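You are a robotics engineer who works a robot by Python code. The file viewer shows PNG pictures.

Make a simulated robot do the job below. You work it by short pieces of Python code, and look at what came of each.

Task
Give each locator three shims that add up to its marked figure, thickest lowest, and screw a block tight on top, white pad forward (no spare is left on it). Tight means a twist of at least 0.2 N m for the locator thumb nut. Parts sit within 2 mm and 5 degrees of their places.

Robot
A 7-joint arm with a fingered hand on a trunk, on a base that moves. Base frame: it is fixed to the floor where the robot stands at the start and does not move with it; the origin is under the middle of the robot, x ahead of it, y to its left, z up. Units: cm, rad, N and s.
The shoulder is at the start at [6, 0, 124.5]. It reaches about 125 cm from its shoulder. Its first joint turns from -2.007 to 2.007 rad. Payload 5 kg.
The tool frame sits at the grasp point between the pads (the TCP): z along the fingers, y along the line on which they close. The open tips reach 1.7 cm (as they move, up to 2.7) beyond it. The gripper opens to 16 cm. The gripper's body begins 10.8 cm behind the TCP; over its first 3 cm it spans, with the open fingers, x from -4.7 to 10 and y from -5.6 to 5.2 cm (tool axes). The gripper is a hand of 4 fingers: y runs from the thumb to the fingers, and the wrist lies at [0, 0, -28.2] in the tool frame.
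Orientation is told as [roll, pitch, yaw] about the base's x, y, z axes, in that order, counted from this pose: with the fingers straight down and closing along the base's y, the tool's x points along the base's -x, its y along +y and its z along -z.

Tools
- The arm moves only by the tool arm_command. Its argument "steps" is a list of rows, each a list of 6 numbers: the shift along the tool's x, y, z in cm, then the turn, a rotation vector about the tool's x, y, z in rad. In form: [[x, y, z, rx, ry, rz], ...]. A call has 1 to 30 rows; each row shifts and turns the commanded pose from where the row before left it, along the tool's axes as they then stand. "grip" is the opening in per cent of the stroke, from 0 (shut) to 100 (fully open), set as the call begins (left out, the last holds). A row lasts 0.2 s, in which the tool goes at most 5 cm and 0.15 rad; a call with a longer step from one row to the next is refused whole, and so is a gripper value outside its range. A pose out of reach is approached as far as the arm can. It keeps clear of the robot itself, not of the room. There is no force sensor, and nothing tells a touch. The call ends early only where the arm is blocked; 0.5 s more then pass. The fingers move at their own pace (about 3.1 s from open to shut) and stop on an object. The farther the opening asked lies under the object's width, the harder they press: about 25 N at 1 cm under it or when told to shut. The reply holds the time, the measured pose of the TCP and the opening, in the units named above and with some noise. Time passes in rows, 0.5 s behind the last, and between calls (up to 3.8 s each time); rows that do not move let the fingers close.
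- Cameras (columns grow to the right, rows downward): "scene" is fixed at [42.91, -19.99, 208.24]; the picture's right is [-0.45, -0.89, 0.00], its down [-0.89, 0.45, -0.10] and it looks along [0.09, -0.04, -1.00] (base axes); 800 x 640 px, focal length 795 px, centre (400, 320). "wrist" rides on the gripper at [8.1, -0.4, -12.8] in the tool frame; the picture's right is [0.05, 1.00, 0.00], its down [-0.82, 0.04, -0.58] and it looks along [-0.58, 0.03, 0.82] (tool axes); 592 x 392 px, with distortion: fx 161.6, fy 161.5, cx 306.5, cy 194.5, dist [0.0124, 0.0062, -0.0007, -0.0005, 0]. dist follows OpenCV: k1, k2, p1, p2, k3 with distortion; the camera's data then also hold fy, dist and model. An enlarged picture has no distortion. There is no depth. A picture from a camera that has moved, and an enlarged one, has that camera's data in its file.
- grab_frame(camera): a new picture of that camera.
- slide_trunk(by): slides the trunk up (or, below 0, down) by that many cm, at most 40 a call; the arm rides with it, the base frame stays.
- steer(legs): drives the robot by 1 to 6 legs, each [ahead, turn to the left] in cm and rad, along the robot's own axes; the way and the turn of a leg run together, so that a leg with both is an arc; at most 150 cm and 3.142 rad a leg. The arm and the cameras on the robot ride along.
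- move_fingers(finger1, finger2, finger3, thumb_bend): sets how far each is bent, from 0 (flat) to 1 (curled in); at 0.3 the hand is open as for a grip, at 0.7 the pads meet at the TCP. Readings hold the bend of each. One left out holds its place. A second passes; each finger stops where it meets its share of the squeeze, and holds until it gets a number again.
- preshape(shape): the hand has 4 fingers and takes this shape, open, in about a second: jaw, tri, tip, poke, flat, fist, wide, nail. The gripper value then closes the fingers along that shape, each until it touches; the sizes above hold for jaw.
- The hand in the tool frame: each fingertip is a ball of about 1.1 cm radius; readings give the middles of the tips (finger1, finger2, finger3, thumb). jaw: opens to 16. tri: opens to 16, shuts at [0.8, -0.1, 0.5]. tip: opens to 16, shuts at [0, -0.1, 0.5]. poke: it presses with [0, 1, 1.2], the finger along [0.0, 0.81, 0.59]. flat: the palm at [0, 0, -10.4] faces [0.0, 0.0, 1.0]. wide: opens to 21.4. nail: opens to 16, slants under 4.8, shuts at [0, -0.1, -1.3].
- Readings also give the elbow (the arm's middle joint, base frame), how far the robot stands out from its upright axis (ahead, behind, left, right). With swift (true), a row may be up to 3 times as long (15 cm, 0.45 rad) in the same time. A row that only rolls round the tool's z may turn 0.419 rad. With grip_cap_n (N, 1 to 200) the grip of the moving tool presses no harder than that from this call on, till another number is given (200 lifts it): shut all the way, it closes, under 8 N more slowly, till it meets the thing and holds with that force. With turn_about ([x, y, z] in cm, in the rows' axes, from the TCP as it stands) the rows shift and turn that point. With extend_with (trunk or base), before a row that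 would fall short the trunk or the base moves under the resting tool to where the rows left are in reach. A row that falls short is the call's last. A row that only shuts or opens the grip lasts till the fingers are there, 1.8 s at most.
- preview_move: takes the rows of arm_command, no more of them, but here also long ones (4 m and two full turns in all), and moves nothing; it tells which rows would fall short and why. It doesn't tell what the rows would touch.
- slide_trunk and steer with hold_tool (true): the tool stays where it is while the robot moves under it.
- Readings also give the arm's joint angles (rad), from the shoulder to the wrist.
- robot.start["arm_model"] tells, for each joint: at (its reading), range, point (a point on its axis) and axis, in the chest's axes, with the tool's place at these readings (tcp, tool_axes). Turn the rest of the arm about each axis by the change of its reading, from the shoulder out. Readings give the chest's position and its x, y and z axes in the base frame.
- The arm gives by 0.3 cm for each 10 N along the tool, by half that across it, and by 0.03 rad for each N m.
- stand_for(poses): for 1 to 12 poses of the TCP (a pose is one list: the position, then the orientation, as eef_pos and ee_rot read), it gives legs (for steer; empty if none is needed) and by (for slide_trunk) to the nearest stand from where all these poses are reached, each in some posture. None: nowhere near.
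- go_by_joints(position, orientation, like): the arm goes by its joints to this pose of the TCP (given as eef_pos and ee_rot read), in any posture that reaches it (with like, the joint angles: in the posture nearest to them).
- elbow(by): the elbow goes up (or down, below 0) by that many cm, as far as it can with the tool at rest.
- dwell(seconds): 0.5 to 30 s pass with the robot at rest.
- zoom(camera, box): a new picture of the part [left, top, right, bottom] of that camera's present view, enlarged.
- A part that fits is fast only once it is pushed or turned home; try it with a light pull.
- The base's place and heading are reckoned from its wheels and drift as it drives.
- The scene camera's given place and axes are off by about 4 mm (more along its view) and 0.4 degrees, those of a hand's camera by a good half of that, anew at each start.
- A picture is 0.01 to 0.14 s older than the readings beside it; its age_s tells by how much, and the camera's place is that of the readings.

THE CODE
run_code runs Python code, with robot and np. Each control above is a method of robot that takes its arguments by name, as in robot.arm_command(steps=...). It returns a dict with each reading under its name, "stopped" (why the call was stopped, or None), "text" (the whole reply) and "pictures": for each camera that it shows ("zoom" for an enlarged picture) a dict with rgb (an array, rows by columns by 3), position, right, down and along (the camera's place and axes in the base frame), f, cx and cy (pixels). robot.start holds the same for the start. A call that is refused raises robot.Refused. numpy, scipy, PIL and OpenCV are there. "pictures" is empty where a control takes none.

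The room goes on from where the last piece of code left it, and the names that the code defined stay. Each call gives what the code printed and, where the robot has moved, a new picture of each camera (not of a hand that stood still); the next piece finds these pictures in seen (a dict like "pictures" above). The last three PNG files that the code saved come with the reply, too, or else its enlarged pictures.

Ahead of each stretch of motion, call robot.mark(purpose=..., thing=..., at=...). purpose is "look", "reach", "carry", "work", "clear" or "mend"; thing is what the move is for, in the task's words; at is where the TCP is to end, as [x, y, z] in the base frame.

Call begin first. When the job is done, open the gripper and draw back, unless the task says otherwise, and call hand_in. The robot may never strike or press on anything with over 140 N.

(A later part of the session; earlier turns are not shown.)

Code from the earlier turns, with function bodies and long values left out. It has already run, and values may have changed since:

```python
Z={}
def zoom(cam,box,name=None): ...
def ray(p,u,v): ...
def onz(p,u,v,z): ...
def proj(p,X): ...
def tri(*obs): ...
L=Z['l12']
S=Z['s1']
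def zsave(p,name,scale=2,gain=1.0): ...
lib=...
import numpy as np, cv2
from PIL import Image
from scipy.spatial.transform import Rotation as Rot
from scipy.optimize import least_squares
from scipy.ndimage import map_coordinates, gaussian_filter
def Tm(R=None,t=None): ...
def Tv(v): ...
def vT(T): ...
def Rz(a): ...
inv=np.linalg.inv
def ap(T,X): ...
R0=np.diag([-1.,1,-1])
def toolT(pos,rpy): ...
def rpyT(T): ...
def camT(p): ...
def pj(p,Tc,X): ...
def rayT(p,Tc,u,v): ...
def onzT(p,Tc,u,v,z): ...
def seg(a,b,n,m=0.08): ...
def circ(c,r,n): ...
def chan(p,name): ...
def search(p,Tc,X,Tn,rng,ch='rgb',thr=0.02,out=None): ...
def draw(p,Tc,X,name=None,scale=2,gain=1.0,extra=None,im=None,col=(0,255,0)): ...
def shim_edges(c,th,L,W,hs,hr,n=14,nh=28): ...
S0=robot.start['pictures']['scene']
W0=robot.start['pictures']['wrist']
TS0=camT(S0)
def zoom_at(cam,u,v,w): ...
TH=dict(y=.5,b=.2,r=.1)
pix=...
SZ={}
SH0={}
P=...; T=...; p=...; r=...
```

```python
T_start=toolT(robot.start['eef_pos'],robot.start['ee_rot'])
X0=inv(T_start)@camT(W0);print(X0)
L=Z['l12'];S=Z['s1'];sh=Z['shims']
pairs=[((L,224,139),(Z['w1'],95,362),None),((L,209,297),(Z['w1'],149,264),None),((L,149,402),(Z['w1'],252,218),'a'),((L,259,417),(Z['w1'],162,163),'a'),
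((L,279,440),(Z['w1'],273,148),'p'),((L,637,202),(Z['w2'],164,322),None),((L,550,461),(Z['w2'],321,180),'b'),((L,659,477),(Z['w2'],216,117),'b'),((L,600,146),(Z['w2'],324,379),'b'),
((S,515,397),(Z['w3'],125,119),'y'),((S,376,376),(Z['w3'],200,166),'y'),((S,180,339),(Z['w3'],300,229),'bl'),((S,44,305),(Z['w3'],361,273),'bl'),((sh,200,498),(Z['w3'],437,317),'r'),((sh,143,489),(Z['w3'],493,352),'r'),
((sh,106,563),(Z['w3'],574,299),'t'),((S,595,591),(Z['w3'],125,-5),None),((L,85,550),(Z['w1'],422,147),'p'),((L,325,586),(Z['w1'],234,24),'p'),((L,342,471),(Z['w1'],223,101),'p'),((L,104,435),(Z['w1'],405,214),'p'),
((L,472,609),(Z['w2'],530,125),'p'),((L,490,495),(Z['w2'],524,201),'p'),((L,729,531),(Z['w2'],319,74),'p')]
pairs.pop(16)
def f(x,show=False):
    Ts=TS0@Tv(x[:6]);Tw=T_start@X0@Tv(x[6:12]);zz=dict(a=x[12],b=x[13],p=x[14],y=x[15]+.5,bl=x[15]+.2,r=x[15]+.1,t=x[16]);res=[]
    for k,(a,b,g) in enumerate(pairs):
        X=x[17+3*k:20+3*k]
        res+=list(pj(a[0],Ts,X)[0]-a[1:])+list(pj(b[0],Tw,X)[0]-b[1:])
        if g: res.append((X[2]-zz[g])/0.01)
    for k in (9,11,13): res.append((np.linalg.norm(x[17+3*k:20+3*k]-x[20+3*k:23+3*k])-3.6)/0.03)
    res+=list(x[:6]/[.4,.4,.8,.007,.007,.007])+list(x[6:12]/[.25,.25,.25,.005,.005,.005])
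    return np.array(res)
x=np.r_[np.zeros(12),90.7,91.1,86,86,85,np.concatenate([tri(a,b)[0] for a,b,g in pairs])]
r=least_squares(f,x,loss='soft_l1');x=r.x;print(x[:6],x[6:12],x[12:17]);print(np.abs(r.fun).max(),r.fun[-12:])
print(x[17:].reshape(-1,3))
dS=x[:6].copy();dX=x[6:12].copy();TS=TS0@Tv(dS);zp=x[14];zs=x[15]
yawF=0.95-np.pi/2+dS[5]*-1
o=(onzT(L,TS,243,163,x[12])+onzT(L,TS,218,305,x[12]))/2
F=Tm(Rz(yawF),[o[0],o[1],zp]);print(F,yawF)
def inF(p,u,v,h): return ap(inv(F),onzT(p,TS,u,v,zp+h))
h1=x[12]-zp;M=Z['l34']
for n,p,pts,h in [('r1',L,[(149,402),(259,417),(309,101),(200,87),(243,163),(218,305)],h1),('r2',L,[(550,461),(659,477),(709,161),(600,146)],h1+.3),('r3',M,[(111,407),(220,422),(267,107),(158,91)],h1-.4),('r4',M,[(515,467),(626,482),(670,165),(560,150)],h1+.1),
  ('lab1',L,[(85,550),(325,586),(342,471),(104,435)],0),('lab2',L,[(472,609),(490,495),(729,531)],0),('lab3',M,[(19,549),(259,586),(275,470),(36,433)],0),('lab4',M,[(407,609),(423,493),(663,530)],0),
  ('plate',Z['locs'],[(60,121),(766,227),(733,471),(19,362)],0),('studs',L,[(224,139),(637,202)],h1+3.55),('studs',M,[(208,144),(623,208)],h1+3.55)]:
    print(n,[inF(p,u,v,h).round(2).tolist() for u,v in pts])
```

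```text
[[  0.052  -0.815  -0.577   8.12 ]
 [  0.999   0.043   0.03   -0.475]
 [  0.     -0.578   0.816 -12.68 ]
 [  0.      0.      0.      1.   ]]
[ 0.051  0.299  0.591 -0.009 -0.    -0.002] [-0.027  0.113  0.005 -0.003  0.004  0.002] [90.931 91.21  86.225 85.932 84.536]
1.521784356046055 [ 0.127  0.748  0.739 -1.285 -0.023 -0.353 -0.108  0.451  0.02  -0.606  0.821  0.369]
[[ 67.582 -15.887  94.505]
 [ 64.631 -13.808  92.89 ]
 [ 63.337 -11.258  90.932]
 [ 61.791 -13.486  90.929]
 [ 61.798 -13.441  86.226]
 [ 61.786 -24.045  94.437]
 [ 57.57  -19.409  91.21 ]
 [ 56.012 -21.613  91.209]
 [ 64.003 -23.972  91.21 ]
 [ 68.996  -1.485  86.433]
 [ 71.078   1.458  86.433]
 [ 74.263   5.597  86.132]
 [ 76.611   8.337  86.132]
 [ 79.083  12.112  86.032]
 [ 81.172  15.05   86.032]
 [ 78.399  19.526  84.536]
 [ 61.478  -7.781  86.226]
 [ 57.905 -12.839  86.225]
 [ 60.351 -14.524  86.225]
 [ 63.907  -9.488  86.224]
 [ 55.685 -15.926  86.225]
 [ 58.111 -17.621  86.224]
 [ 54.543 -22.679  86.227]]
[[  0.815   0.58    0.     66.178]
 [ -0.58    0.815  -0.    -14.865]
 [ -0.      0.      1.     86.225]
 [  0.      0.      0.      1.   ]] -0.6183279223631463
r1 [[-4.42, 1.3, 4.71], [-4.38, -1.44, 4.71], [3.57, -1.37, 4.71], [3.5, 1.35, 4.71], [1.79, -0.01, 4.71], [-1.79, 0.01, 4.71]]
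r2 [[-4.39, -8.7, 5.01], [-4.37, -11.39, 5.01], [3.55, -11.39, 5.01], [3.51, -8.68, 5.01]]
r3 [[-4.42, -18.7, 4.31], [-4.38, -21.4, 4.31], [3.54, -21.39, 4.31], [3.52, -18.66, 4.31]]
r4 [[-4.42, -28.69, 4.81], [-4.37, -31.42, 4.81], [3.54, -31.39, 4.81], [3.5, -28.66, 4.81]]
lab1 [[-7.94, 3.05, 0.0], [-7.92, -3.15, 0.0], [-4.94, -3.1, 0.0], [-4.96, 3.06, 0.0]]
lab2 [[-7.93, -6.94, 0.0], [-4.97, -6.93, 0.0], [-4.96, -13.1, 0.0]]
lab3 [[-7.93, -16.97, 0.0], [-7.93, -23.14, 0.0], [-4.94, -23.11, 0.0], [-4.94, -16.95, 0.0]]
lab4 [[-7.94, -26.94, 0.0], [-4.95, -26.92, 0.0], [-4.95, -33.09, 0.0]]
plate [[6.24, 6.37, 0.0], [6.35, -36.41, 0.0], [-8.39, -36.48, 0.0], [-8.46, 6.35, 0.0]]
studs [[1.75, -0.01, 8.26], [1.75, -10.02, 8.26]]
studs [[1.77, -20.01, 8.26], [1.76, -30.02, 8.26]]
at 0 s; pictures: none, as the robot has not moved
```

```python
lib2=r'''
from scipy.interpolate import CubicSpline, PchipInterpolator
LOG=[]
class St: pass
def rows_from(T0,Ts):
    out=[];T=T0
    for N in Ts:
        out.append([float(v) for v in vT(inv(T)@N)]);T=N
    return out
def bez(P,t):
    P=[np.array(p,float) for p in P]
    while len(P)>1: P=[(1-t)*a+t*b for a,b in zip(P[:-1],P[1:])]
    return P[0]
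def rounded(W,rad):
    """polyline through W with its corners rounded; dense points"""
    W=[np.array(w,float) for w in W];pts=[W[0]]
    for i in range(1,len(W)-1):
        a,b,c=W[i-1],W[i],W[i+1];r=rad[i-1] if np.ndim(rad) else rad
        la,lc=np.linalg.norm(a-b),np.linalg.norm(c-b)
        ra=min(r,la*(1 if i==1 else .5));rc=min(r,lc*(1 if i==len(W)-2 else .5))
        p=b+(a-b)/max(la,1e-9)*ra;q=b+(c-b)/max(lc,1e-9)*rc
        pts+=list(np.linspace(pts[-1],p,40)[1:]);pts+=[bez([p,b,q],t) for t in np.linspace(0,1,40)[1:]]
    pts+=list(np.linspace(pts[-1],W[-1],40)[1:])
    return np.array(pts)
def path(T0,T1,via=(),rad=4,v=4.5,w=0.14,v0=1.2,v1=0.8,acc=1.3,turn=(0,1),dyaw=None):
    """poses, one per row, from T0 by the via points to T1; the turn is spread over the part 'turn' of the way"""
    P=rounded([T0[:3,3],*via,T1[:3,3]],rad)
    s=np.r_[0,np.cumsum(np.linalg.norm(np.diff(P,axis=0),axis=1))];Lg=max(s[-1],1e-6)
    ss=np.linspace(0,Lg,400);P=np.c_[[np.interp(ss,s,P[:,k]) for k in range(3)]].T
    e0,e1=rpyT(T0),rpyT(T1);de=(e1-e0+np.pi)%(2*np.pi)-np.pi
    if dyaw is not None: de[2]+=2*np.pi*np.round((dyaw-de[2])/(2*np.pi))
    u=np.clip((ss/Lg-turn[0])/(turn[1]-turn[0]),0,1);u=0.65*u+0.35*(3*u*u-2*u**3)
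    ds=Lg/399;vel=np.minimum(v,np.minimum(np.sqrt(v0**2+2*acc*ss),np.sqrt(v1**2+2*acc*(Lg-ss))))
    dt=np.maximum(ds/vel[1:],np.diff(u)*np.linalg.norm(de)/w);t=np.r_[0,np.cumsum(dt)]
    n=max(1,int(np.ceil(t[-1])));out=[]
    for tk in np.linspace(0,t[-1],n+1)[1:]:
        p=[np.interp(tk,t,P[:,k]) for k in range(3)];out.append(toolT(p,e0+de*np.interp(tk,t,u)))
    out[-1]=T1.copy();return out
def note(r,quiet=False):
    St.r=r;St.T=toolT(r['eef_pos'],r['ee_rot']);St.tips=np.array(r['fingertips'])
    d=vT(inv(St.C)@St.T)
    LOG.append(dict(C=St.C.copy(),T=St.T.copy(),w=r['width'],tips=St.tips.copy(),q=r['joint angles'],t=r['t'],shape=r['shape']))
    if not quiet: print('t',r['t'],'pos',r['eef_pos'],r['ee_rot'],'err',d.round(3),'w',r['width'],'stopped',r['stopped'],'\n  tips',r['fingertips'],'q',r['joint angles'])
    return r
def run(Ts,quiet=False,**kw):
    r=None
    for i in range(0,len(Ts),30):
        part=Ts[i:i+30];r=robot.arm_command(steps=rows_from(St.C,part),**kw);St.C=part[-1].copy();note(r,quiet)
        if r['stopped']: print('STOPPED',r['text']);break
    return r
def mark(p,thing,T): robot.mark(purpose=p,thing=thing,at=[float(round(v,2)) for v in T[:3,3]])
'''
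open('lib2.py','w').write(lib2);exec(lib2)
St.C=T_start.copy();St.T=T_start.copy()
SH={}
for k,x in SH0.items():
    p=SZ[k];uv=pj(p,TS0,[x[0],x[1],85.8+TH[k[0]]/2])[0];c=onzT(p,TS,*uv,zs+TH[k[0]]/2)
    SH[k]=Tm(Rz(x[2]+0.002),[c[0],c[1],zs]);print(k,c,ap(inv(F),c))
for k in [('y',0),('y',3),('r',3),('r',4)]:
    T1=toolT(SH[k][:3,3]+[0,0,1],[0,0,0.95])
    print(k,robot.preview_move(steps=rows_from(St.C,[T1]))['text'])
```

```text
('y', 0) [70.084  0.006 86.182] [-5.438 14.382 -0.043]
('y', 1) [75.497 -3.672 86.182] [ 1.106 14.523 -0.043]
('y', 2) [80.238 -8.697 86.182] [ 7.881 13.176 -0.043]
('y', 3) [ 86.274 -11.338  86.182] [14.331 14.523 -0.043]
('y', 4) [ 91.625 -15.141  86.182] [20.896 14.527 -0.043]
('b', 0) [75.466  6.973 86.032] [-5.091 23.179 -0.193]
('b', 1) [80.114  2.852 86.032] [ 1.086 22.516 -0.193]
('b', 2) [84.827 -1.385 86.032] [ 7.382 21.795 -0.193]
('b', 3) [90.887 -4.804 86.032] [14.302 22.521 -0.193]
('b', 4) [96.275 -8.631 86.032] [20.911 22.526 -0.193]
('r', 0) [80.115 13.556 85.982] [-5.118 31.237 -0.243]
('r', 1) [84.748  9.372 85.982] [ 1.082 30.514 -0.243]
('r', 2) [90.379  5.876 85.982] [ 7.697 30.93  -0.243]
('r', 3) [96.199  1.951 85.982] [14.715 31.105 -0.243]
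('r', 4) [101.467  -1.606  85.982] [21.07  31.26  -0.243]
('y', 0) every row is in reach
fingertips at the last pose, as now bent (base frame): [[61.0, 2.7, 86.3], [62.7, 5.2, 86.3], [64.5, 7.6, 86.3], [77.6, -5.4, 86.6]]
('y', 3) every row is in reach
fingertips at the last pose, as now bent (base frame): [[77.2, -8.6, 86.3], [78.9, -6.1, 86.3], [80.7, -3.7, 86.3], [93.8, -16.7, 86.6]]
('r', 3) every row is in reach
fingertips at the last pose, as now bent (base frame): [[87.1, 4.7, 86.3], [88.8, 7.2, 86.3], [90.6, 9.6, 86.3], [103.7, -3.4, 86.6]]
('r', 4) every row is in reach
fingertips at the last pose, as now bent (base frame): [[92.4, 1.2, 86.3], [94.1, 3.6, 86.3], [95.9, 6.1, 86.3], [108.9, -7.0, 86.6]]
at 0 s; pictures: scene, wrist
```

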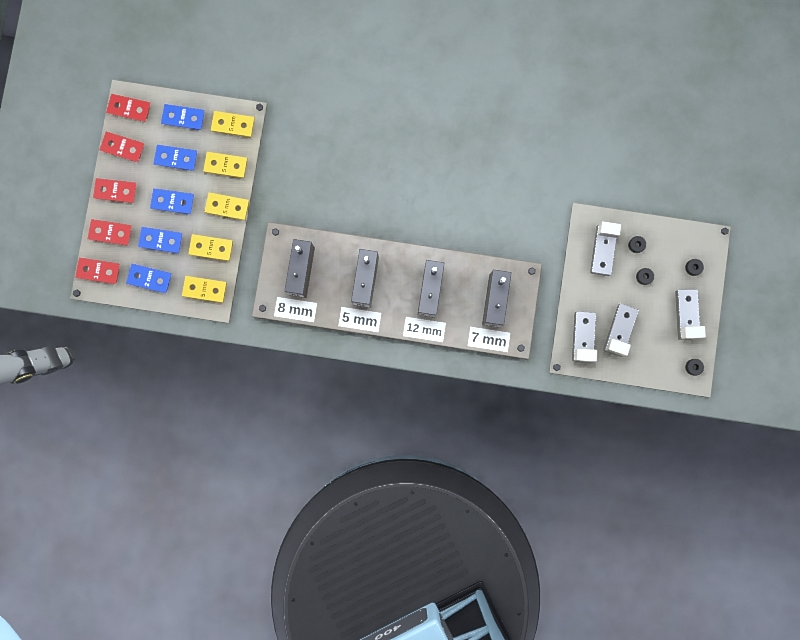

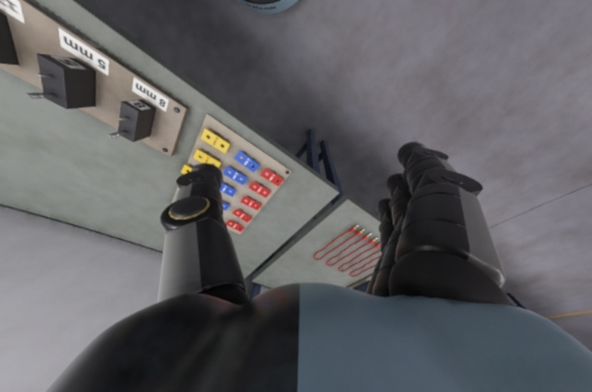

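```python
SF=[zoom_at('scene',u,v,133.4) for u,v in [(298,275),(364,285),(429,295),(497,305)]]
SB={n:zoom_at('scene',u,v,133.4) for n,(u,v) in dict(b0=(586,337),b1=(623,329),b2=(689,314),b3=(604,249),n0=(645,276),n1=(638,244),n2=(695,267),n3=(695,367),c0=(570,370),c1=(715,240)).items()}
V0=dict(T=T_start.copy(),pics=[zoom_at('wrist',u,v,100) for u,v in [(145,108),(65,70),(225,150),(250,190),(240,215)]])
c=SH['y',0][:3,3]
T1=toolT([c[0],c[1],93.0],[0,0,0.952])
mark('reach','5 mm shim',T1)
Ts=path(St.C,T1,via=[[c[0],c[1],101]],rad=8,turn=(0,.85));print(len(Ts))
run(Ts,grip=30);
```

```text
11
t 2.8 pos [70.07, -0.03, 93.16] [-0.005, 0.004, 0.951] err [ 0.037 -0.01  -0.16   0.005  0.004  0.001] w 4.96 stopped None 
  tips [[2.96, 3.39, 0.57], [-0.07, 3.38, 0.62], [-3.05, 3.41, 0.67], [0.04, -3.83, 0.33]] q [0.272, 0.77, 0.356, 1.866, -0.468, 0.586, -2.138]
at 3 s; pictures: scene, wrist, 058_zoom.png, 059_zoom.png, 060_zoom.png
```

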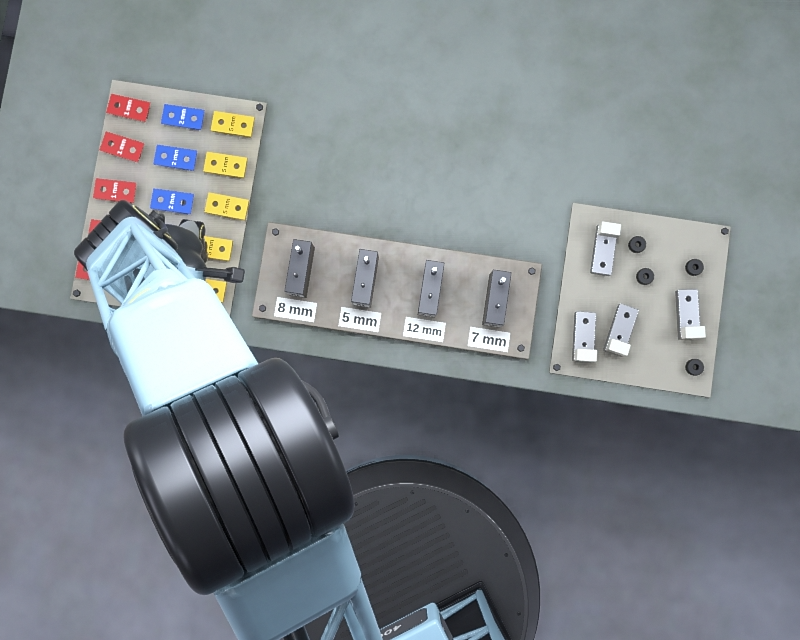

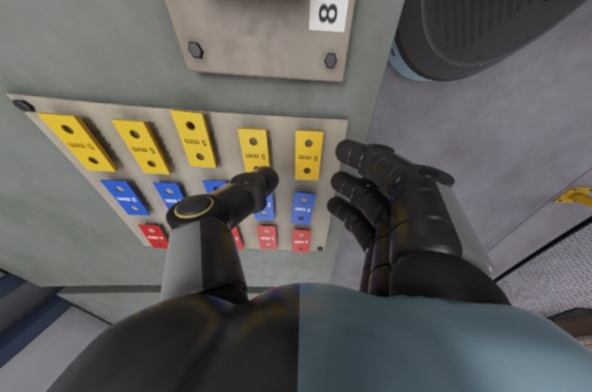

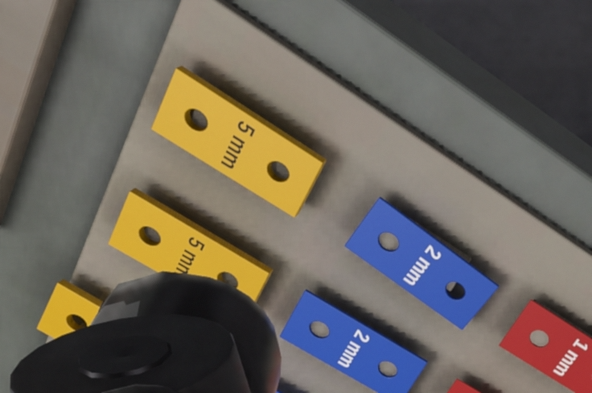

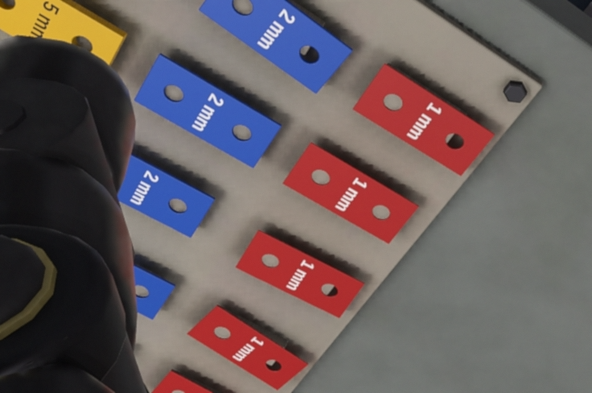

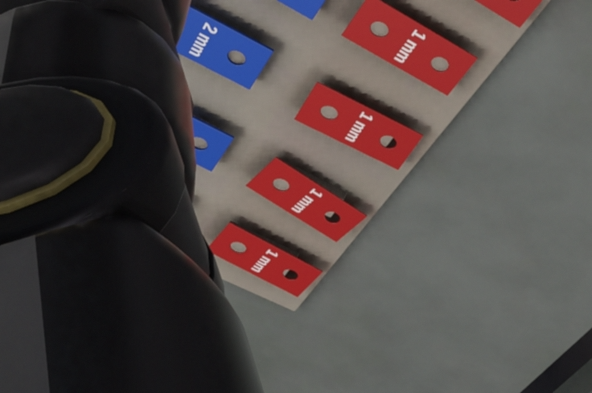

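```python
pw=robot.grab_frame(camera='wrist')['pictures']['wrist']
print(camT(pw)); print(inv(St.T)@camT(pw)); print(seen['wrist']['position'])
p=zoom_at('wrist',315,180,200);zsave(p,'a',2,1.8)
V1=dict(T=camT(pw)@inv(X0),pics=[zoom_at('wrist',u,v,100) for u,v in [(308,150),(290,215),(230,150),(150,155),(80,140),(140,215),(310,35),(210,40)]])
zsave(V1['pics'][0],'b',2,1.3)
zsave(V1['pics'][3],'c',2,1.3)
```

```text
[[ -0.844   0.436   0.312  65.78 ]
 [  0.536   0.693   0.482  -6.82 ]
 [ -0.006   0.575  -0.818 105.96 ]
 [  0.      0.      0.      1.   ]]
[[  0.054  -0.815  -0.577   8.07 ]
 [  0.999   0.045   0.03   -0.516]
 [  0.001  -0.578   0.816 -12.765]
 [  0.      0.      0.      1.   ]]
[ 65.78  -6.82 105.96]
at 3 s; pictures: a.png, b.png, c.png
```

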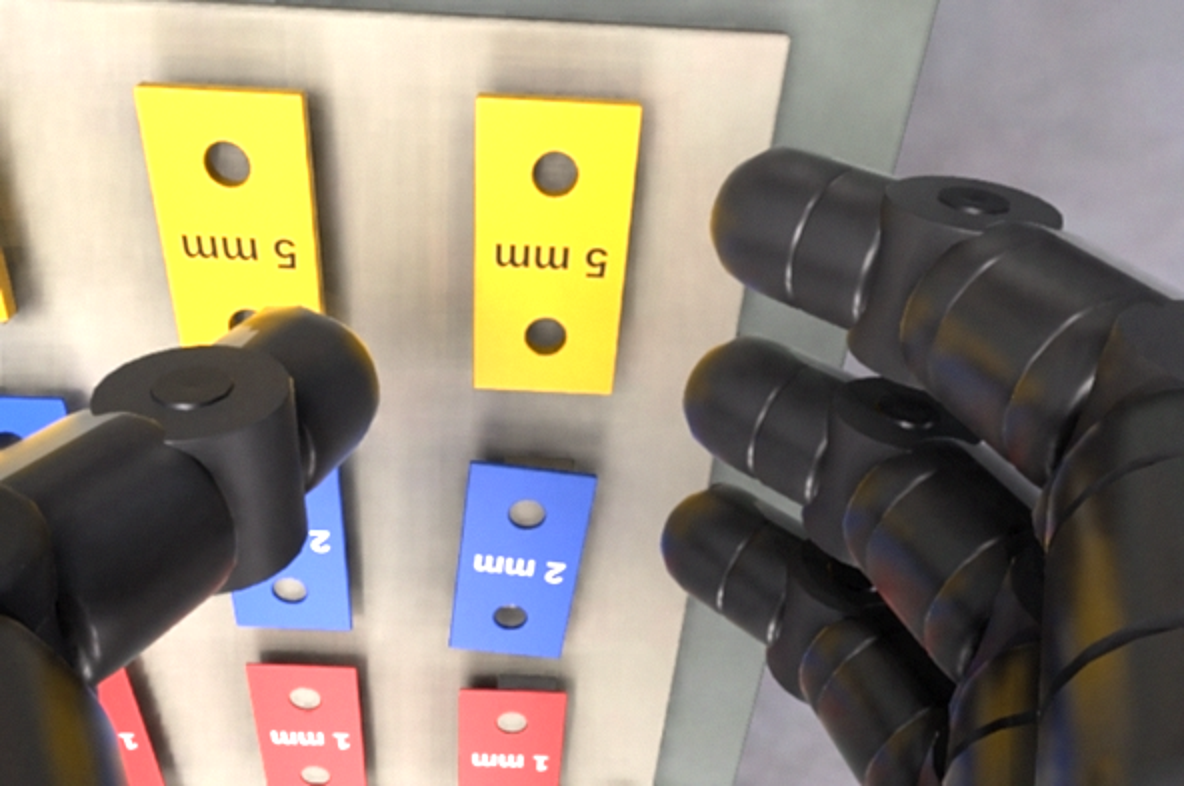

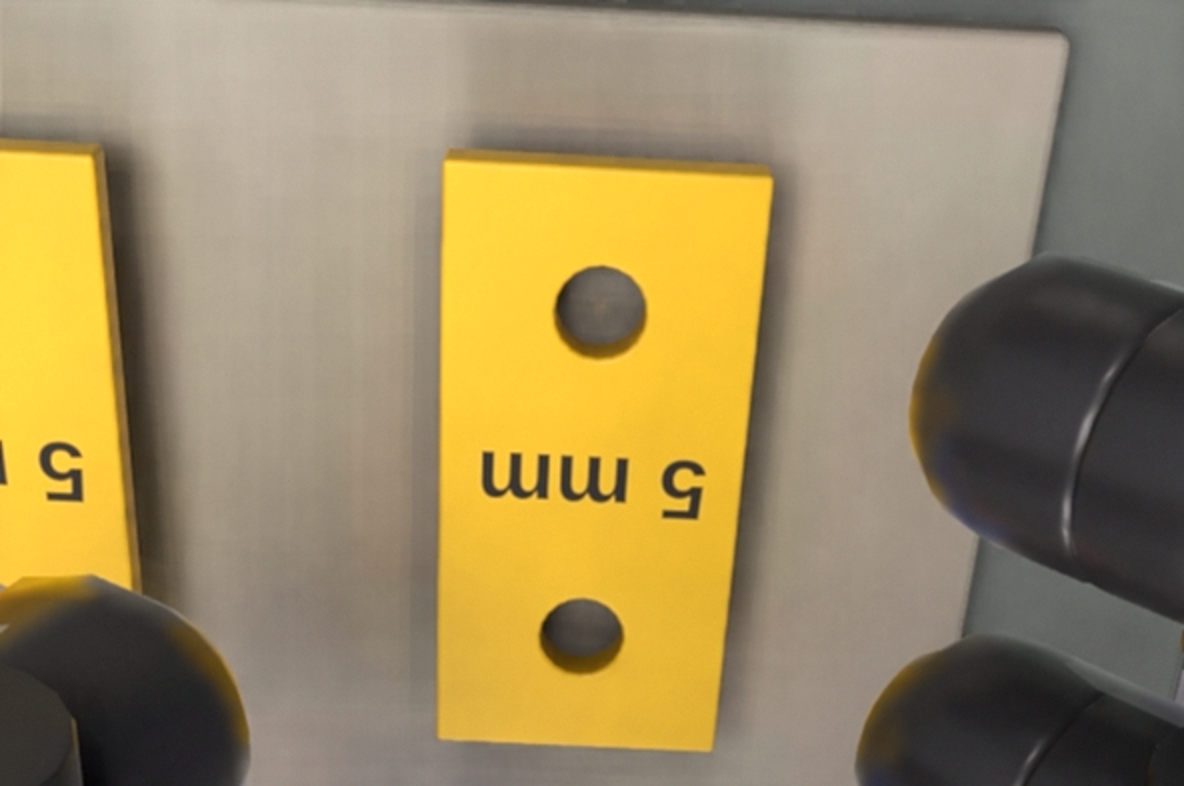

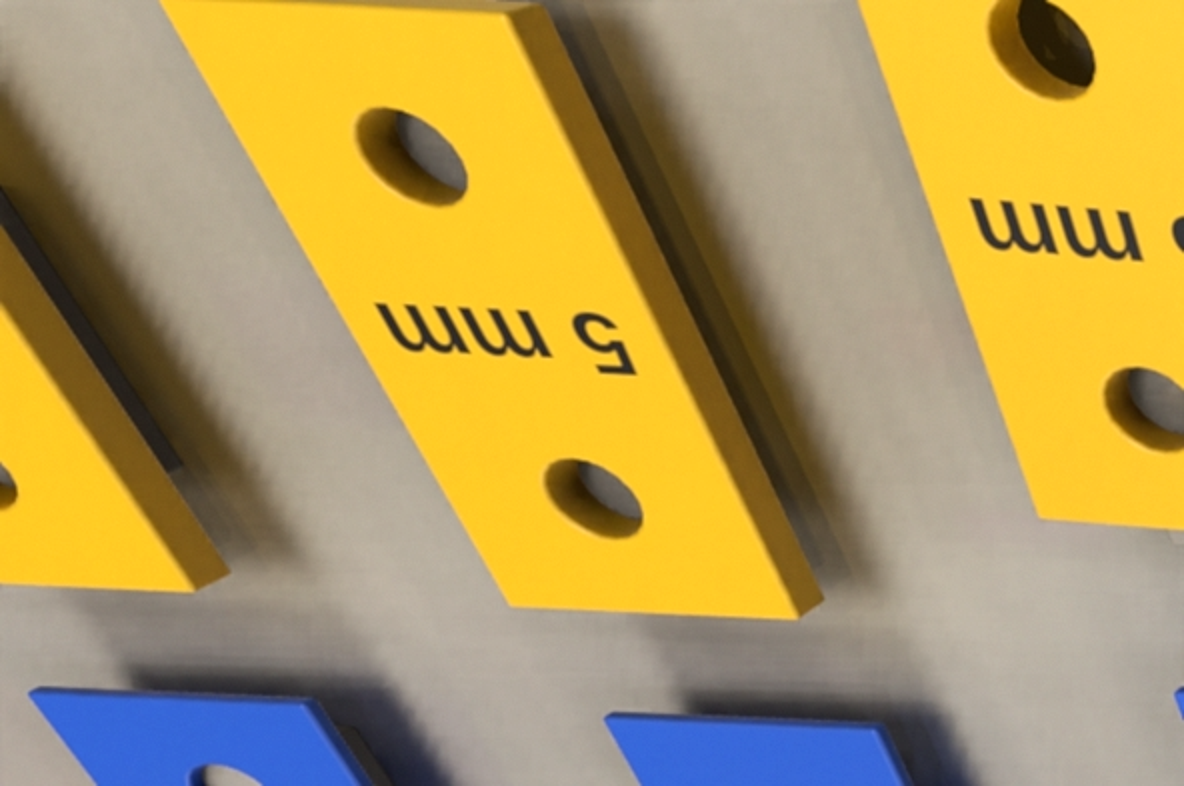

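```python
X0=Tm(X0[:3,:3],[8.09,-0.45,-12.76])
def onplane(p,Tc,u,v,ax,val):
    o,d=rayT(p,Tc,u,v);return o+d*(val-o[ax])/d[ax]
Xc=X0@Tv(dX)
for n,(u,v),xx in [('f1 cap',(973,200),4.25),('f2 cap',(908,408),1.25),('th cap',(192,385),1.4),('f1 disc out',(1062,222),4.2),('f1 disc in',(886,190),4.2),('f1 tip',(785,215),3),('f2 tip',(747,398),0),('f3 tip',(715,542),-3),('th tip',(310,378),0),('th disc out',(93,405),1.35),('th disc in',(293,385),1.35)]:
    print(n,onplane(p,Xc,u/2,v/2,0,xx))
ims=draw(p,Xc,np.vstack([t+1.1*Rot.random(300,random_state=1).apply([1,0,0]) for t in St.tips]),'a',2,1.8)
```

```text
f1 cap [ 4.25   5.036 -1.351]
f2 cap [ 1.25   5.088 -1.286]
th cap [ 1.4   -4.702 -1.767]
f1 disc out [ 4.2    5.944 -1.831]
f1 disc in [ 4.2    4.084 -0.987]
f1 tip [3.    3.543 1.327]
f2 tip [0.    3.43  0.947]
f3 tip [-3.     3.351  0.827]
th tip [ 0.    -3.798  0.968]
th disc out [ 1.35  -5.809 -2.286]
th disc in [ 1.35  -3.424 -1.567]
at 3 s; pictures: a.png
```

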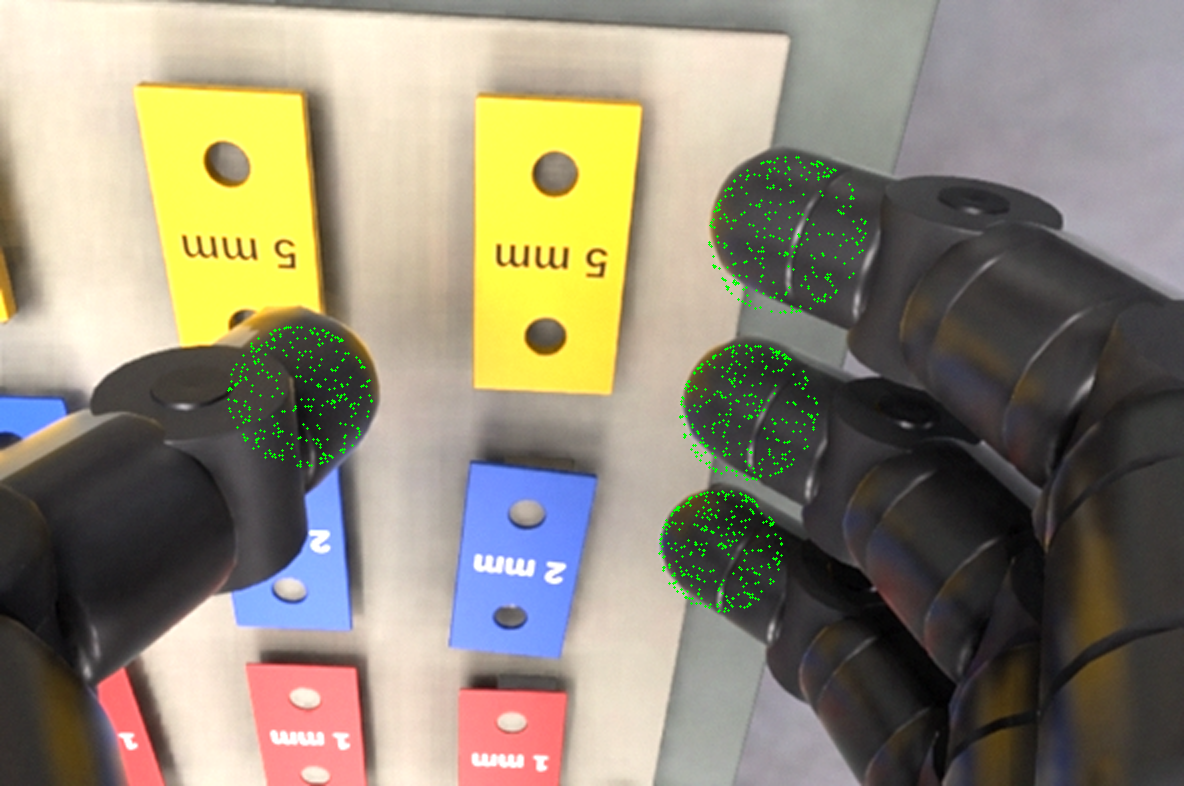

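```python
lib3=r'''
FIG=[.8,.5,1.2,.7]
def box_edges(c,lo,hi,n=10,sil_only=True):
    lo=np.array(lo,float);hi=np.array(hi,float);P=[];Tn=[]
    for ax in range(3):
        a,b=[k for k in range(3) if k!=ax]
        for sa in (0,1):
            for sb in (0,1):
                va=(c[a]>hi[a]) if sa else (c[a]<lo[a]);vb=(c[b]>hi[b]) if sb else (c[b]<lo[b])
                if (va!=vb) or (va and vb and not sil_only):
                    p=np.zeros(3);p[a]=hi[a] if sa else lo[a];p[b]=hi[b] if sb else lo[b];q=p.copy();p[ax]=lo[ax];q[ax]=hi[ax]
                    x,t=seg(p,q,n);P.append(x);Tn.append(t)
    return np.vstack(P),np.vstack(Tn)
def cyl_edges(c,x,y,z0,z1,r,n=8):
    d=np.array([c[0]-x,c[1]-y]);D=np.linalg.norm(d);d/=D;s=np.array([-d[1],d[0]]);k=min(r/D,.9);P=[];Tn=[]
    for sg in (-1,1):
        q=np.array([x,y])+r*(k*d+sg*np.sqrt(1-k*k)*s);a,t=seg((*q,z0),(*q,z1),n);P.append(a);Tn.append(t)
    return np.vstack(P),np.vstack(Tn)
def rect_edges(x0,x1,y0,y1,z,n=10):
    C=[(x0,y0,z),(x1,y0,z),(x1,y1,z),(x0,y1,z)];E=[seg(C[i],C[(i+1)%4],n) for i in range(4)]
    return np.vstack([e[0] for e in E]),np.vstack([e[1] for e in E])
def hidden(c,P,lo,hi,eps=0.03):
    d=P-c;d=np.where(abs(d)<1e-9,1e-9,d);t1=(np.array(lo)+eps-c)/d;t2=(np.array(hi)-eps-c)/d
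    tn=np.minimum(t1,t2).max(1);tf=np.maximum(t1,t2).min(1)
    return (tn<tf)&(tn<1)&(tf>0)
def fix_edges(c,d):
    """c camera in the fixture's frame; d dims. points, tangents, kind (0 label,1 riser,2 stud,3 dowel,4 stud top), locator"""
    P=[];Tn=[];K=[];I=[]
    for i in range(4):
        y=-d['pitch']*i;h=d['h']-FIG[i]
        E=[rect_edges(d['lx0'],d['lx1'],y-d['lw'],y+d['lw'],d['lz'],12),box_edges(c,(d['x0'],y-d['w'],0),(d['x1'],y+d['w'],h),12),
           cyl_edges(c,1.8,y,h+.3,d['st']-.2,d['sr'],14),cyl_edges(c,-1.8,y,h+.2,d['dt']-.5,d['dr'],6),circ((1.8,y,d['st']),d['tr'],16)]
        for k,(p,t) in enumerate(E): P.append(p);Tn.append(t);K+=[k]*len(p);I+=[i]*len(p)
    return np.vstack(P),np.vstack(Tn),np.array(K),np.array(I)
def fix_boxes(d): return [((d['x0'],-d['pitch']*i-d['w'],0),(d['x1'],-d['pitch']*i+d['w'],d['h']-FIG[i])) for i in range(4)]
def hand_caps(tips,shape='jaw'):
    caps=[]
    for k,t in enumerate(tips):
        sg=-1 if k==3 else 1;r=1.45 if k==3 else 1.25;t=np.array(t)
        b=np.array([t[0],sg*4.5,-11.]);m=t+np.array([0,sg*(0.9 if k==3 else 1.7),-2.0]);m2=np.array([t[0],sg*max(6,abs(m[1])),-4.8])
        caps+=[(t,m,r),(m,m2,r+.35),(m2,b,r+.7)]
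    return caps
def hand_hidden(Tt,c,P,tips):
    Q=ap(inv(Tt),P);c=ap(inv(Tt),c);d=Q-c;Ln=np.linalg.norm(d,axis=1);d/=Ln[:,None];h=np.zeros(len(P),bool)
    for a,b,r in hand_caps(tips):
        for s in np.linspace(0,1,7):
            q=a+s*(b-a)-c;t=np.clip(d@q,0,Ln);h|=np.linalg.norm(q-t[:,None]*d,axis=1)<r
    Y=d@X0[:3,:3];h|=Y[:,1]>0.52*Y[:,2]
    return h
'''
open('lib3.py','w').write(lib3);exec(lib3)
FD=dict(pitch=10.0,h=5.5,x0=-4.4,x1=3.55,w=1.36,lx0=-7.93,lx1=-4.95,lw=3.08,lz=0.02,st=8.25,sr=.4,dt=6.7,dr=.33,tr=.31)
V0['T']=camT(W0)@inv(X0);V0['tips']=np.array(robot.start['fingertips']);V1['T']=camT(pw)@inv(X0);V1['tips']=St.tips.copy()
for V in (V0,V1): V['d']=np.zeros(6)
VIEWS=[V0,V1]
keys=list(SH.keys())
SP={k:np.array([SH[k][0,3],SH[k][1,3],np.arctan2(SH[k][1,0],SH[k][0,0])]) for k in keys}
FP=np.array([F[0,3],F[1,3],F[2,3],yawF])
# quick fit of view 1 on hand-picked holes
p=V1['pics'][0];obs=[(p,('y',0),-1.8,(600/2,311/2)),(p,('y',0),1.8,(581/2,636/2)),(V1['pics'][3],('y',3),-1.8,(411/2,157/2)),(V1['pics'][3],('y',3),1.8,(593/2,499/2))]
for p,k,xx,uv in obs:
    Xw=ap(SH[k],[xx,0,.5]);print(pj(p,V1['T']@X0@Tv(dX),Xw),uv,onzT(p,V1['T']@X0@Tv(dX),*uv,zs+.5)-Xw)
```

```text
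[[295.401 152.646]] (300.0, 155.5) [-0.049  0.1    0.   ]
[[286.129 312.033]] (290.5, 318.0) [-0.004  0.179  0.   ]
[[214.971  73.268]] (205.5, 78.5) [ 0.263 -0.048  0.   ]
[[303.288 242.001]] (296.5, 249.5) [0.303 0.019 0.   ]
at 3 s; pictures: none, as the robot has not moved
```

```python
lib4=r'''
SD=[6.4,3.2,3.6,.475]
def shimT(sp,z): return Tm(Rz(sp[2]),[sp[0],sp[1],z])
def fixT(fp): return Tm(Rz(fp[3]),fp[:3])
def corr_shim(p,Tc,T,c,rng,V=None):
    cc=ap(inv(T),Tc[:3,3]);P,Tn,O=shim_edges(cc,TH[c],*SD);Pw=ap(T,P)
    q=pj(p,Tc,Pw);H,W=p['rgb'].shape[:2]
    if not ((q[:,0]>0)&(q[:,0]<W)&(q[:,1]>0)&(q[:,1]<H)).any(): return None
    uv,nn,g,ok=search(p,Tc,Pw,Tn@T[:3,:3].T,rng,c,0.08,O@T[:3,:3].T)
    if V is not None: ok&=~hand_hidden(Tc@inv(X0@Tv(dX)),Tc[:3,3],Pw,V['tips'])
    return (P[ok],uv[ok],nn[ok]) if ok.sum()>5 else None
def corr_fix(p,Tc,T,d,rng,V=None,occ=(),kinds=(0,1,2,3,4)):
    cc=ap(inv(T),Tc[:3,3]);P,Tn,K,I=fix_edges(cc,d);Pw=ap(T,P)
    uv,nn,g,ok=search(p,Tc,Pw,Tn@T[:3,:3].T,rng,'lin',0.025)
    ok&=np.isin(K,kinds)
    for lo,hi in fix_boxes(d): ok&=~hidden(cc,P,lo,hi)
    for To,lo,hi in occ: ok&=~hidden(ap(inv(To),Tc[:3,3]),ap(inv(To),Pw),lo,hi,-0.1)
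    if V is not None: ok&=~hand_hidden(Tc@inv(X0@Tv(dX)),Tc[:3,3],Pw,V['tips'])
    return (cc,ok,uv[ok],nn[ok],P[ok],K[ok]) if ok.sum()>5 else None
def bundle(rngs,dims=('h','x0','x1','w','lx0','lx1','lw','st','sr','tr','dr'),scene=True):
    global dS,dX,zs,FP,TS
    for rng in rngs:
        G=[]
        sets=[(None,list(SZ.values())+SF)]+[(i,V['pics']) for i,V in enumerate(VIEWS)]
        for i,pics in sets:
            V=None if i is None else VIEWS[i]
            Tc=TS0@Tv(dS) if i is None else V['T']@Tv(V['d'])@X0@Tv(dX)
            for j,p in enumerate(pics):
                rg=min(rng,5) if i is None else rng
                for k in keys:
                    if i is None and (j>=15 or list(SZ)[j]!=k): continue
                    if V is not None and k in V.get('gone',()): continue
                    c=corr_shim(p,Tc,shimT(SP[k],zs),k[0],rg,V)
                    if c: G.append((i,p,k,c))
                if i is not None or j>=15:
                    c=corr_fix(p,Tc,fixT(FP),FD,rg,V,V.get('occ',()) if V else ())
                    if c: G.append((i,p,'F',c))
        nv=len(VIEWS)
        x0=np.r_[dS,dX,zs,FP,[FD[k] for k in dims],np.concatenate([SP[k] for k in keys]),np.concatenate([V['d'] for V in VIEWS])];o=17+len(dims);o2=o+3*len(keys)
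        def f(x):
            d=dict(FD);d.update(zip(dims,x[17:o]));Xc=X0@Tv(x[6:12]);TF=fixT(x[13:17])
            Tc={None:TS0@Tv(x[:6])}
            for i,V in enumerate(VIEWS): Tc[i]=V['T']@Tv(x[o2+6*i:o2+6*i+6])@Xc
            res=[];fe={}
            for i,p,k,c in G:
                if k=='F':
                    if i not in fe: fe[i]=ap(TF,fix_edges(c[0],d)[0]) if len(fix_edges(c[0],d)[0])==len(c[1]) else ap(TF,fix_edges(c[0],FD)[0])
                    res.append(((pj(p,Tc[i],fe[i][c[1]])-c[2])*c[3]).sum(1))
                else:
                    m=o+3*keys.index(k);res.append(((pj(p,Tc[i],ap(shimT(x[m:m+3],x[12]),c[0]))-c[1])*c[2]).sum(1))
            res=np.concatenate(res);sc=max(0.7,rng/5);res=np.sign(res)*sc*np.sqrt(np.log1p((res/sc)**2))/2
            pr=[x[:6]/[.4,.4,.8,.007,.007,.007],x[6:12]/[.25,.25,.25,.005,.005,.005],(x[o2:].reshape(-1,6)/[.03,.03,.03,.0007,.0007,.0007]).ravel(),(x[17:o]-x0[17:o])/.1]
            return np.concatenate([res]+pr)
        r=least_squares(f,x0,x_scale='jac',max_nfev=12);x=r.x
        dS=x[:6].copy();dX=x[6:12].copy();zs=x[12];FP=x[13:17].copy();FD.update(zip(dims,x[17:o]));TS=TS0@Tv(dS)
        for m,k in enumerate(keys): SP[k]=x[o+3*m:o+3*m+3].copy()
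        for i,V in enumerate(VIEWS): V['d']=x[o2+6*i:o2+6*i+6].copy()
        print(rng,len(r.fun),'med',(2*np.median(abs(r.fun))).round(2),'dS',dS,'dX',dX,'zs',round(zs,3),'FP',FP)
    print({k:round(v,3) for k,v in FD.items()});print(np.array([V['d'] for V in VIEWS]))
def show(V,js,name,scale=1.3,gain=1.3):
    Tc=V['T']@Tv(V['d'])@X0@Tv(dX);ims=[]
    for j in js:
        p=V['pics'][j];X=[ap(fixT(FP),fix_edges(ap(inv(fixT(FP)),Tc[:3,3]),FD)[0])]
        for k in keys:
            if k in V.get('gone',()): continue
            T=shimT(SP[k],zs);X.append(ap(T,shim_edges(ap(inv(T),Tc[:3,3]),TH[k[0]],*SD)[0]))
        ims.append(draw(p,Tc,np.vstack(X),None,scale,gain))
    while len(ims)%2: ims.append(ims[0]*0)
    Image.fromarray(np.vstack([np.hstack(ims[i:i+2]) for i in range(0,len(ims),2)])).save(name+'.png')
'''
open('lib4.py','w').write(lib4);exec(lib4)
import time;t=time.time()
bundle([14,8,4,3]);print(time.time()-t)
show(V1,[0,3,6,4],'a');show(V0,[0,1,2,3],'b')
```

```text
14 6993 med 0.42 dS [ 0.434  0.666  0.321 -0.006 -0.002 -0.004] dX [-0.019 -0.017 -0.079 -0.003  0.002 -0.   ] zs 86.178 FP [ 66.04  -15.019  86.383  -0.617]
8 7241 med 0.41 dS [ 0.378  0.646  0.31  -0.006 -0.001 -0.004] dX [-0.026 -0.014 -0.078 -0.004  0.002 -0.   ] zs 86.204 FP [ 66.044 -15.002  86.393  -0.617]
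4 7185 med 0.36 dS [ 0.349  0.533  0.313 -0.007 -0.001 -0.004] dX [ 0.007 -0.001 -0.063 -0.004  0.001 -0.   ] zs 86.225 FP [ 66.035 -14.97   86.414  -0.617]
3 6882 med 0.32 dS [ 0.331  0.485  0.319 -0.007 -0.001 -0.004] dX [ 0.017  0.005 -0.057 -0.004  0.001 -0.   ] zs 86.238 FP [ 66.035 -14.954  86.428  -0.617]
{'pitch': 10.0, 'h': np.float64(5.55), 'x0': np.float64(-4.297), 'x1': np.float64(3.6), 'w': np.float64(1.381), 'lx0': np.float64(-7.88), 'lx1': np.float64(-4.873), 'lw': np.float64(3.102), 'lz': 0.02, 'st': np.float64(8.317), 'sr': np.float64(0.348), 'dt': 6.7, 'dr': np.float64(0.297), 'tr': np.float64(0.303)}
[[-0.001  0.004 -0.081  0.    -0.001 -0.   ]
 [ 0.001 -0.004  0.081 -0.     0.001  0.   ]]
94.26468563079834
at 3 s; pictures: a.png, b.png
```

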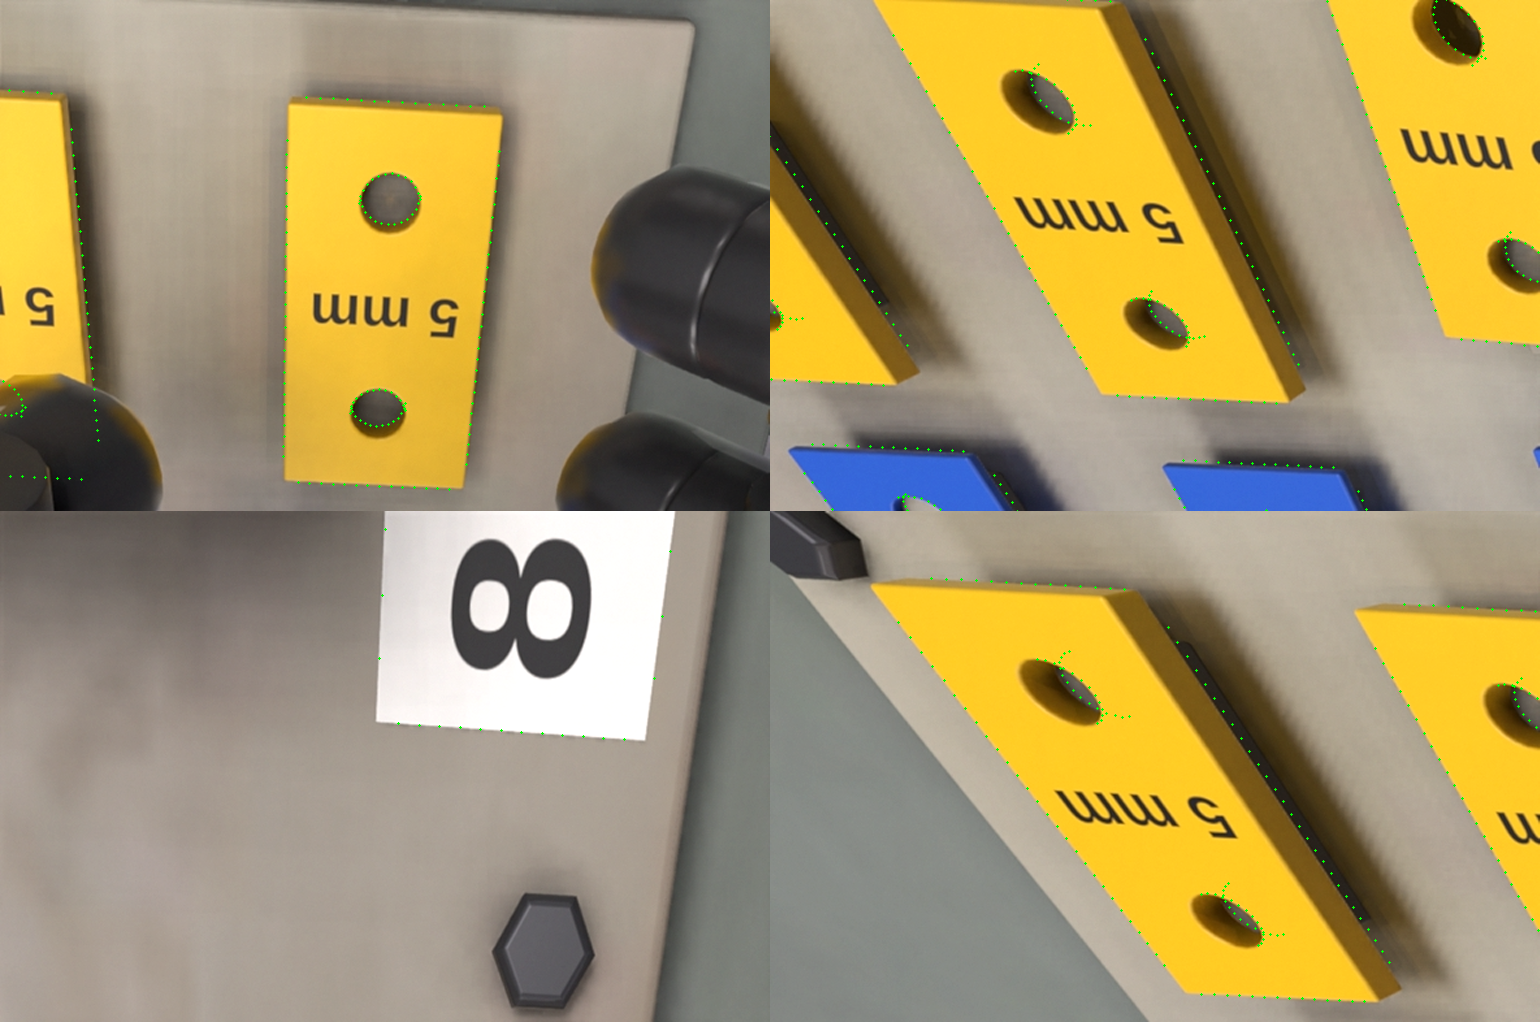

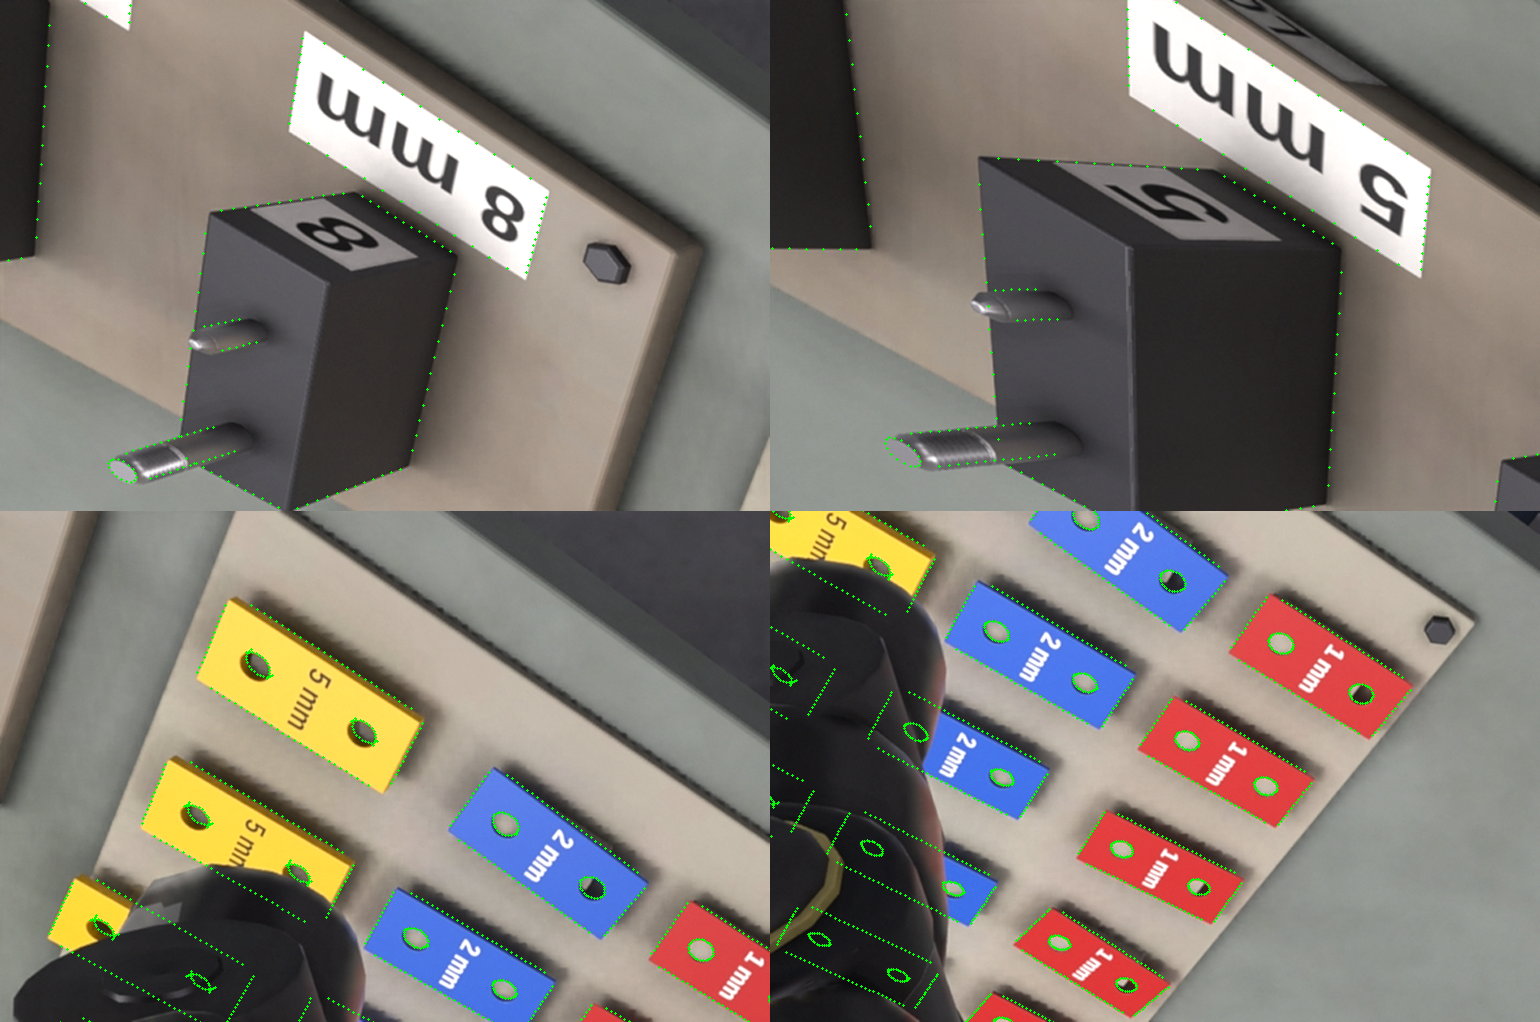

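```python
V=V1;Tc=V['T']@Tv(V['d'])@X0@Tv(dX);p=V['pics'][3]
T=shimT(SP['y',3],zs)
X=np.vstack([rect_edges(-3.2,3.2,-1.6,1.6,z,20)[0] for z in (0,.5)]+[circ((x,0,.5),.475,24)[0] for x in (-1.8,1.8)])
draw(p,Tc,ap(T,X),'a',2.5,1.2)
# tray corner in V1 pic0 and scene
def triT(*obs):
    A=np.zeros((3,3));b=np.zeros(3);rs=[]
    for p,Tc,u,v in obs:
        o,d=rayT(p,Tc,u,v);M=np.eye(3)-np.outer(d,d);A+=M;b+=M@o;rs.append((o,M))
    X=np.linalg.solve(A,b)
    return X,[round(float(np.linalg.norm(M@(X-o))),3) for o,M in rs]
Tc0=V0['T']@Tv(V0['d'])@X0@Tv(dX)
print('tray corner',triT((V1['pics'][0],Tc,1068/2,32/2),(Z['s1'],TS,595,591)))
print('tray corner2',triT((Z['w3'],Tc0,574,299),(Z['shims'],TS,106,563)))
ims=[draw(V1['pics'][j],Tc,None,None,1.3,1.6) for j in (1,2,5,7)]
Image.fromarray(np.vstack([np.hstack(ims[:2]),np.hstack(ims[2:])])).save('b.png')
```

```text
tray corner (array([63.725, -1.037, 85.254]), [0.005, 0.005])
tray corner2 (array([78.224, 19.435, 84.897]), [0.027, 0.027])
at 3 s; pictures: a.png, b.png
```

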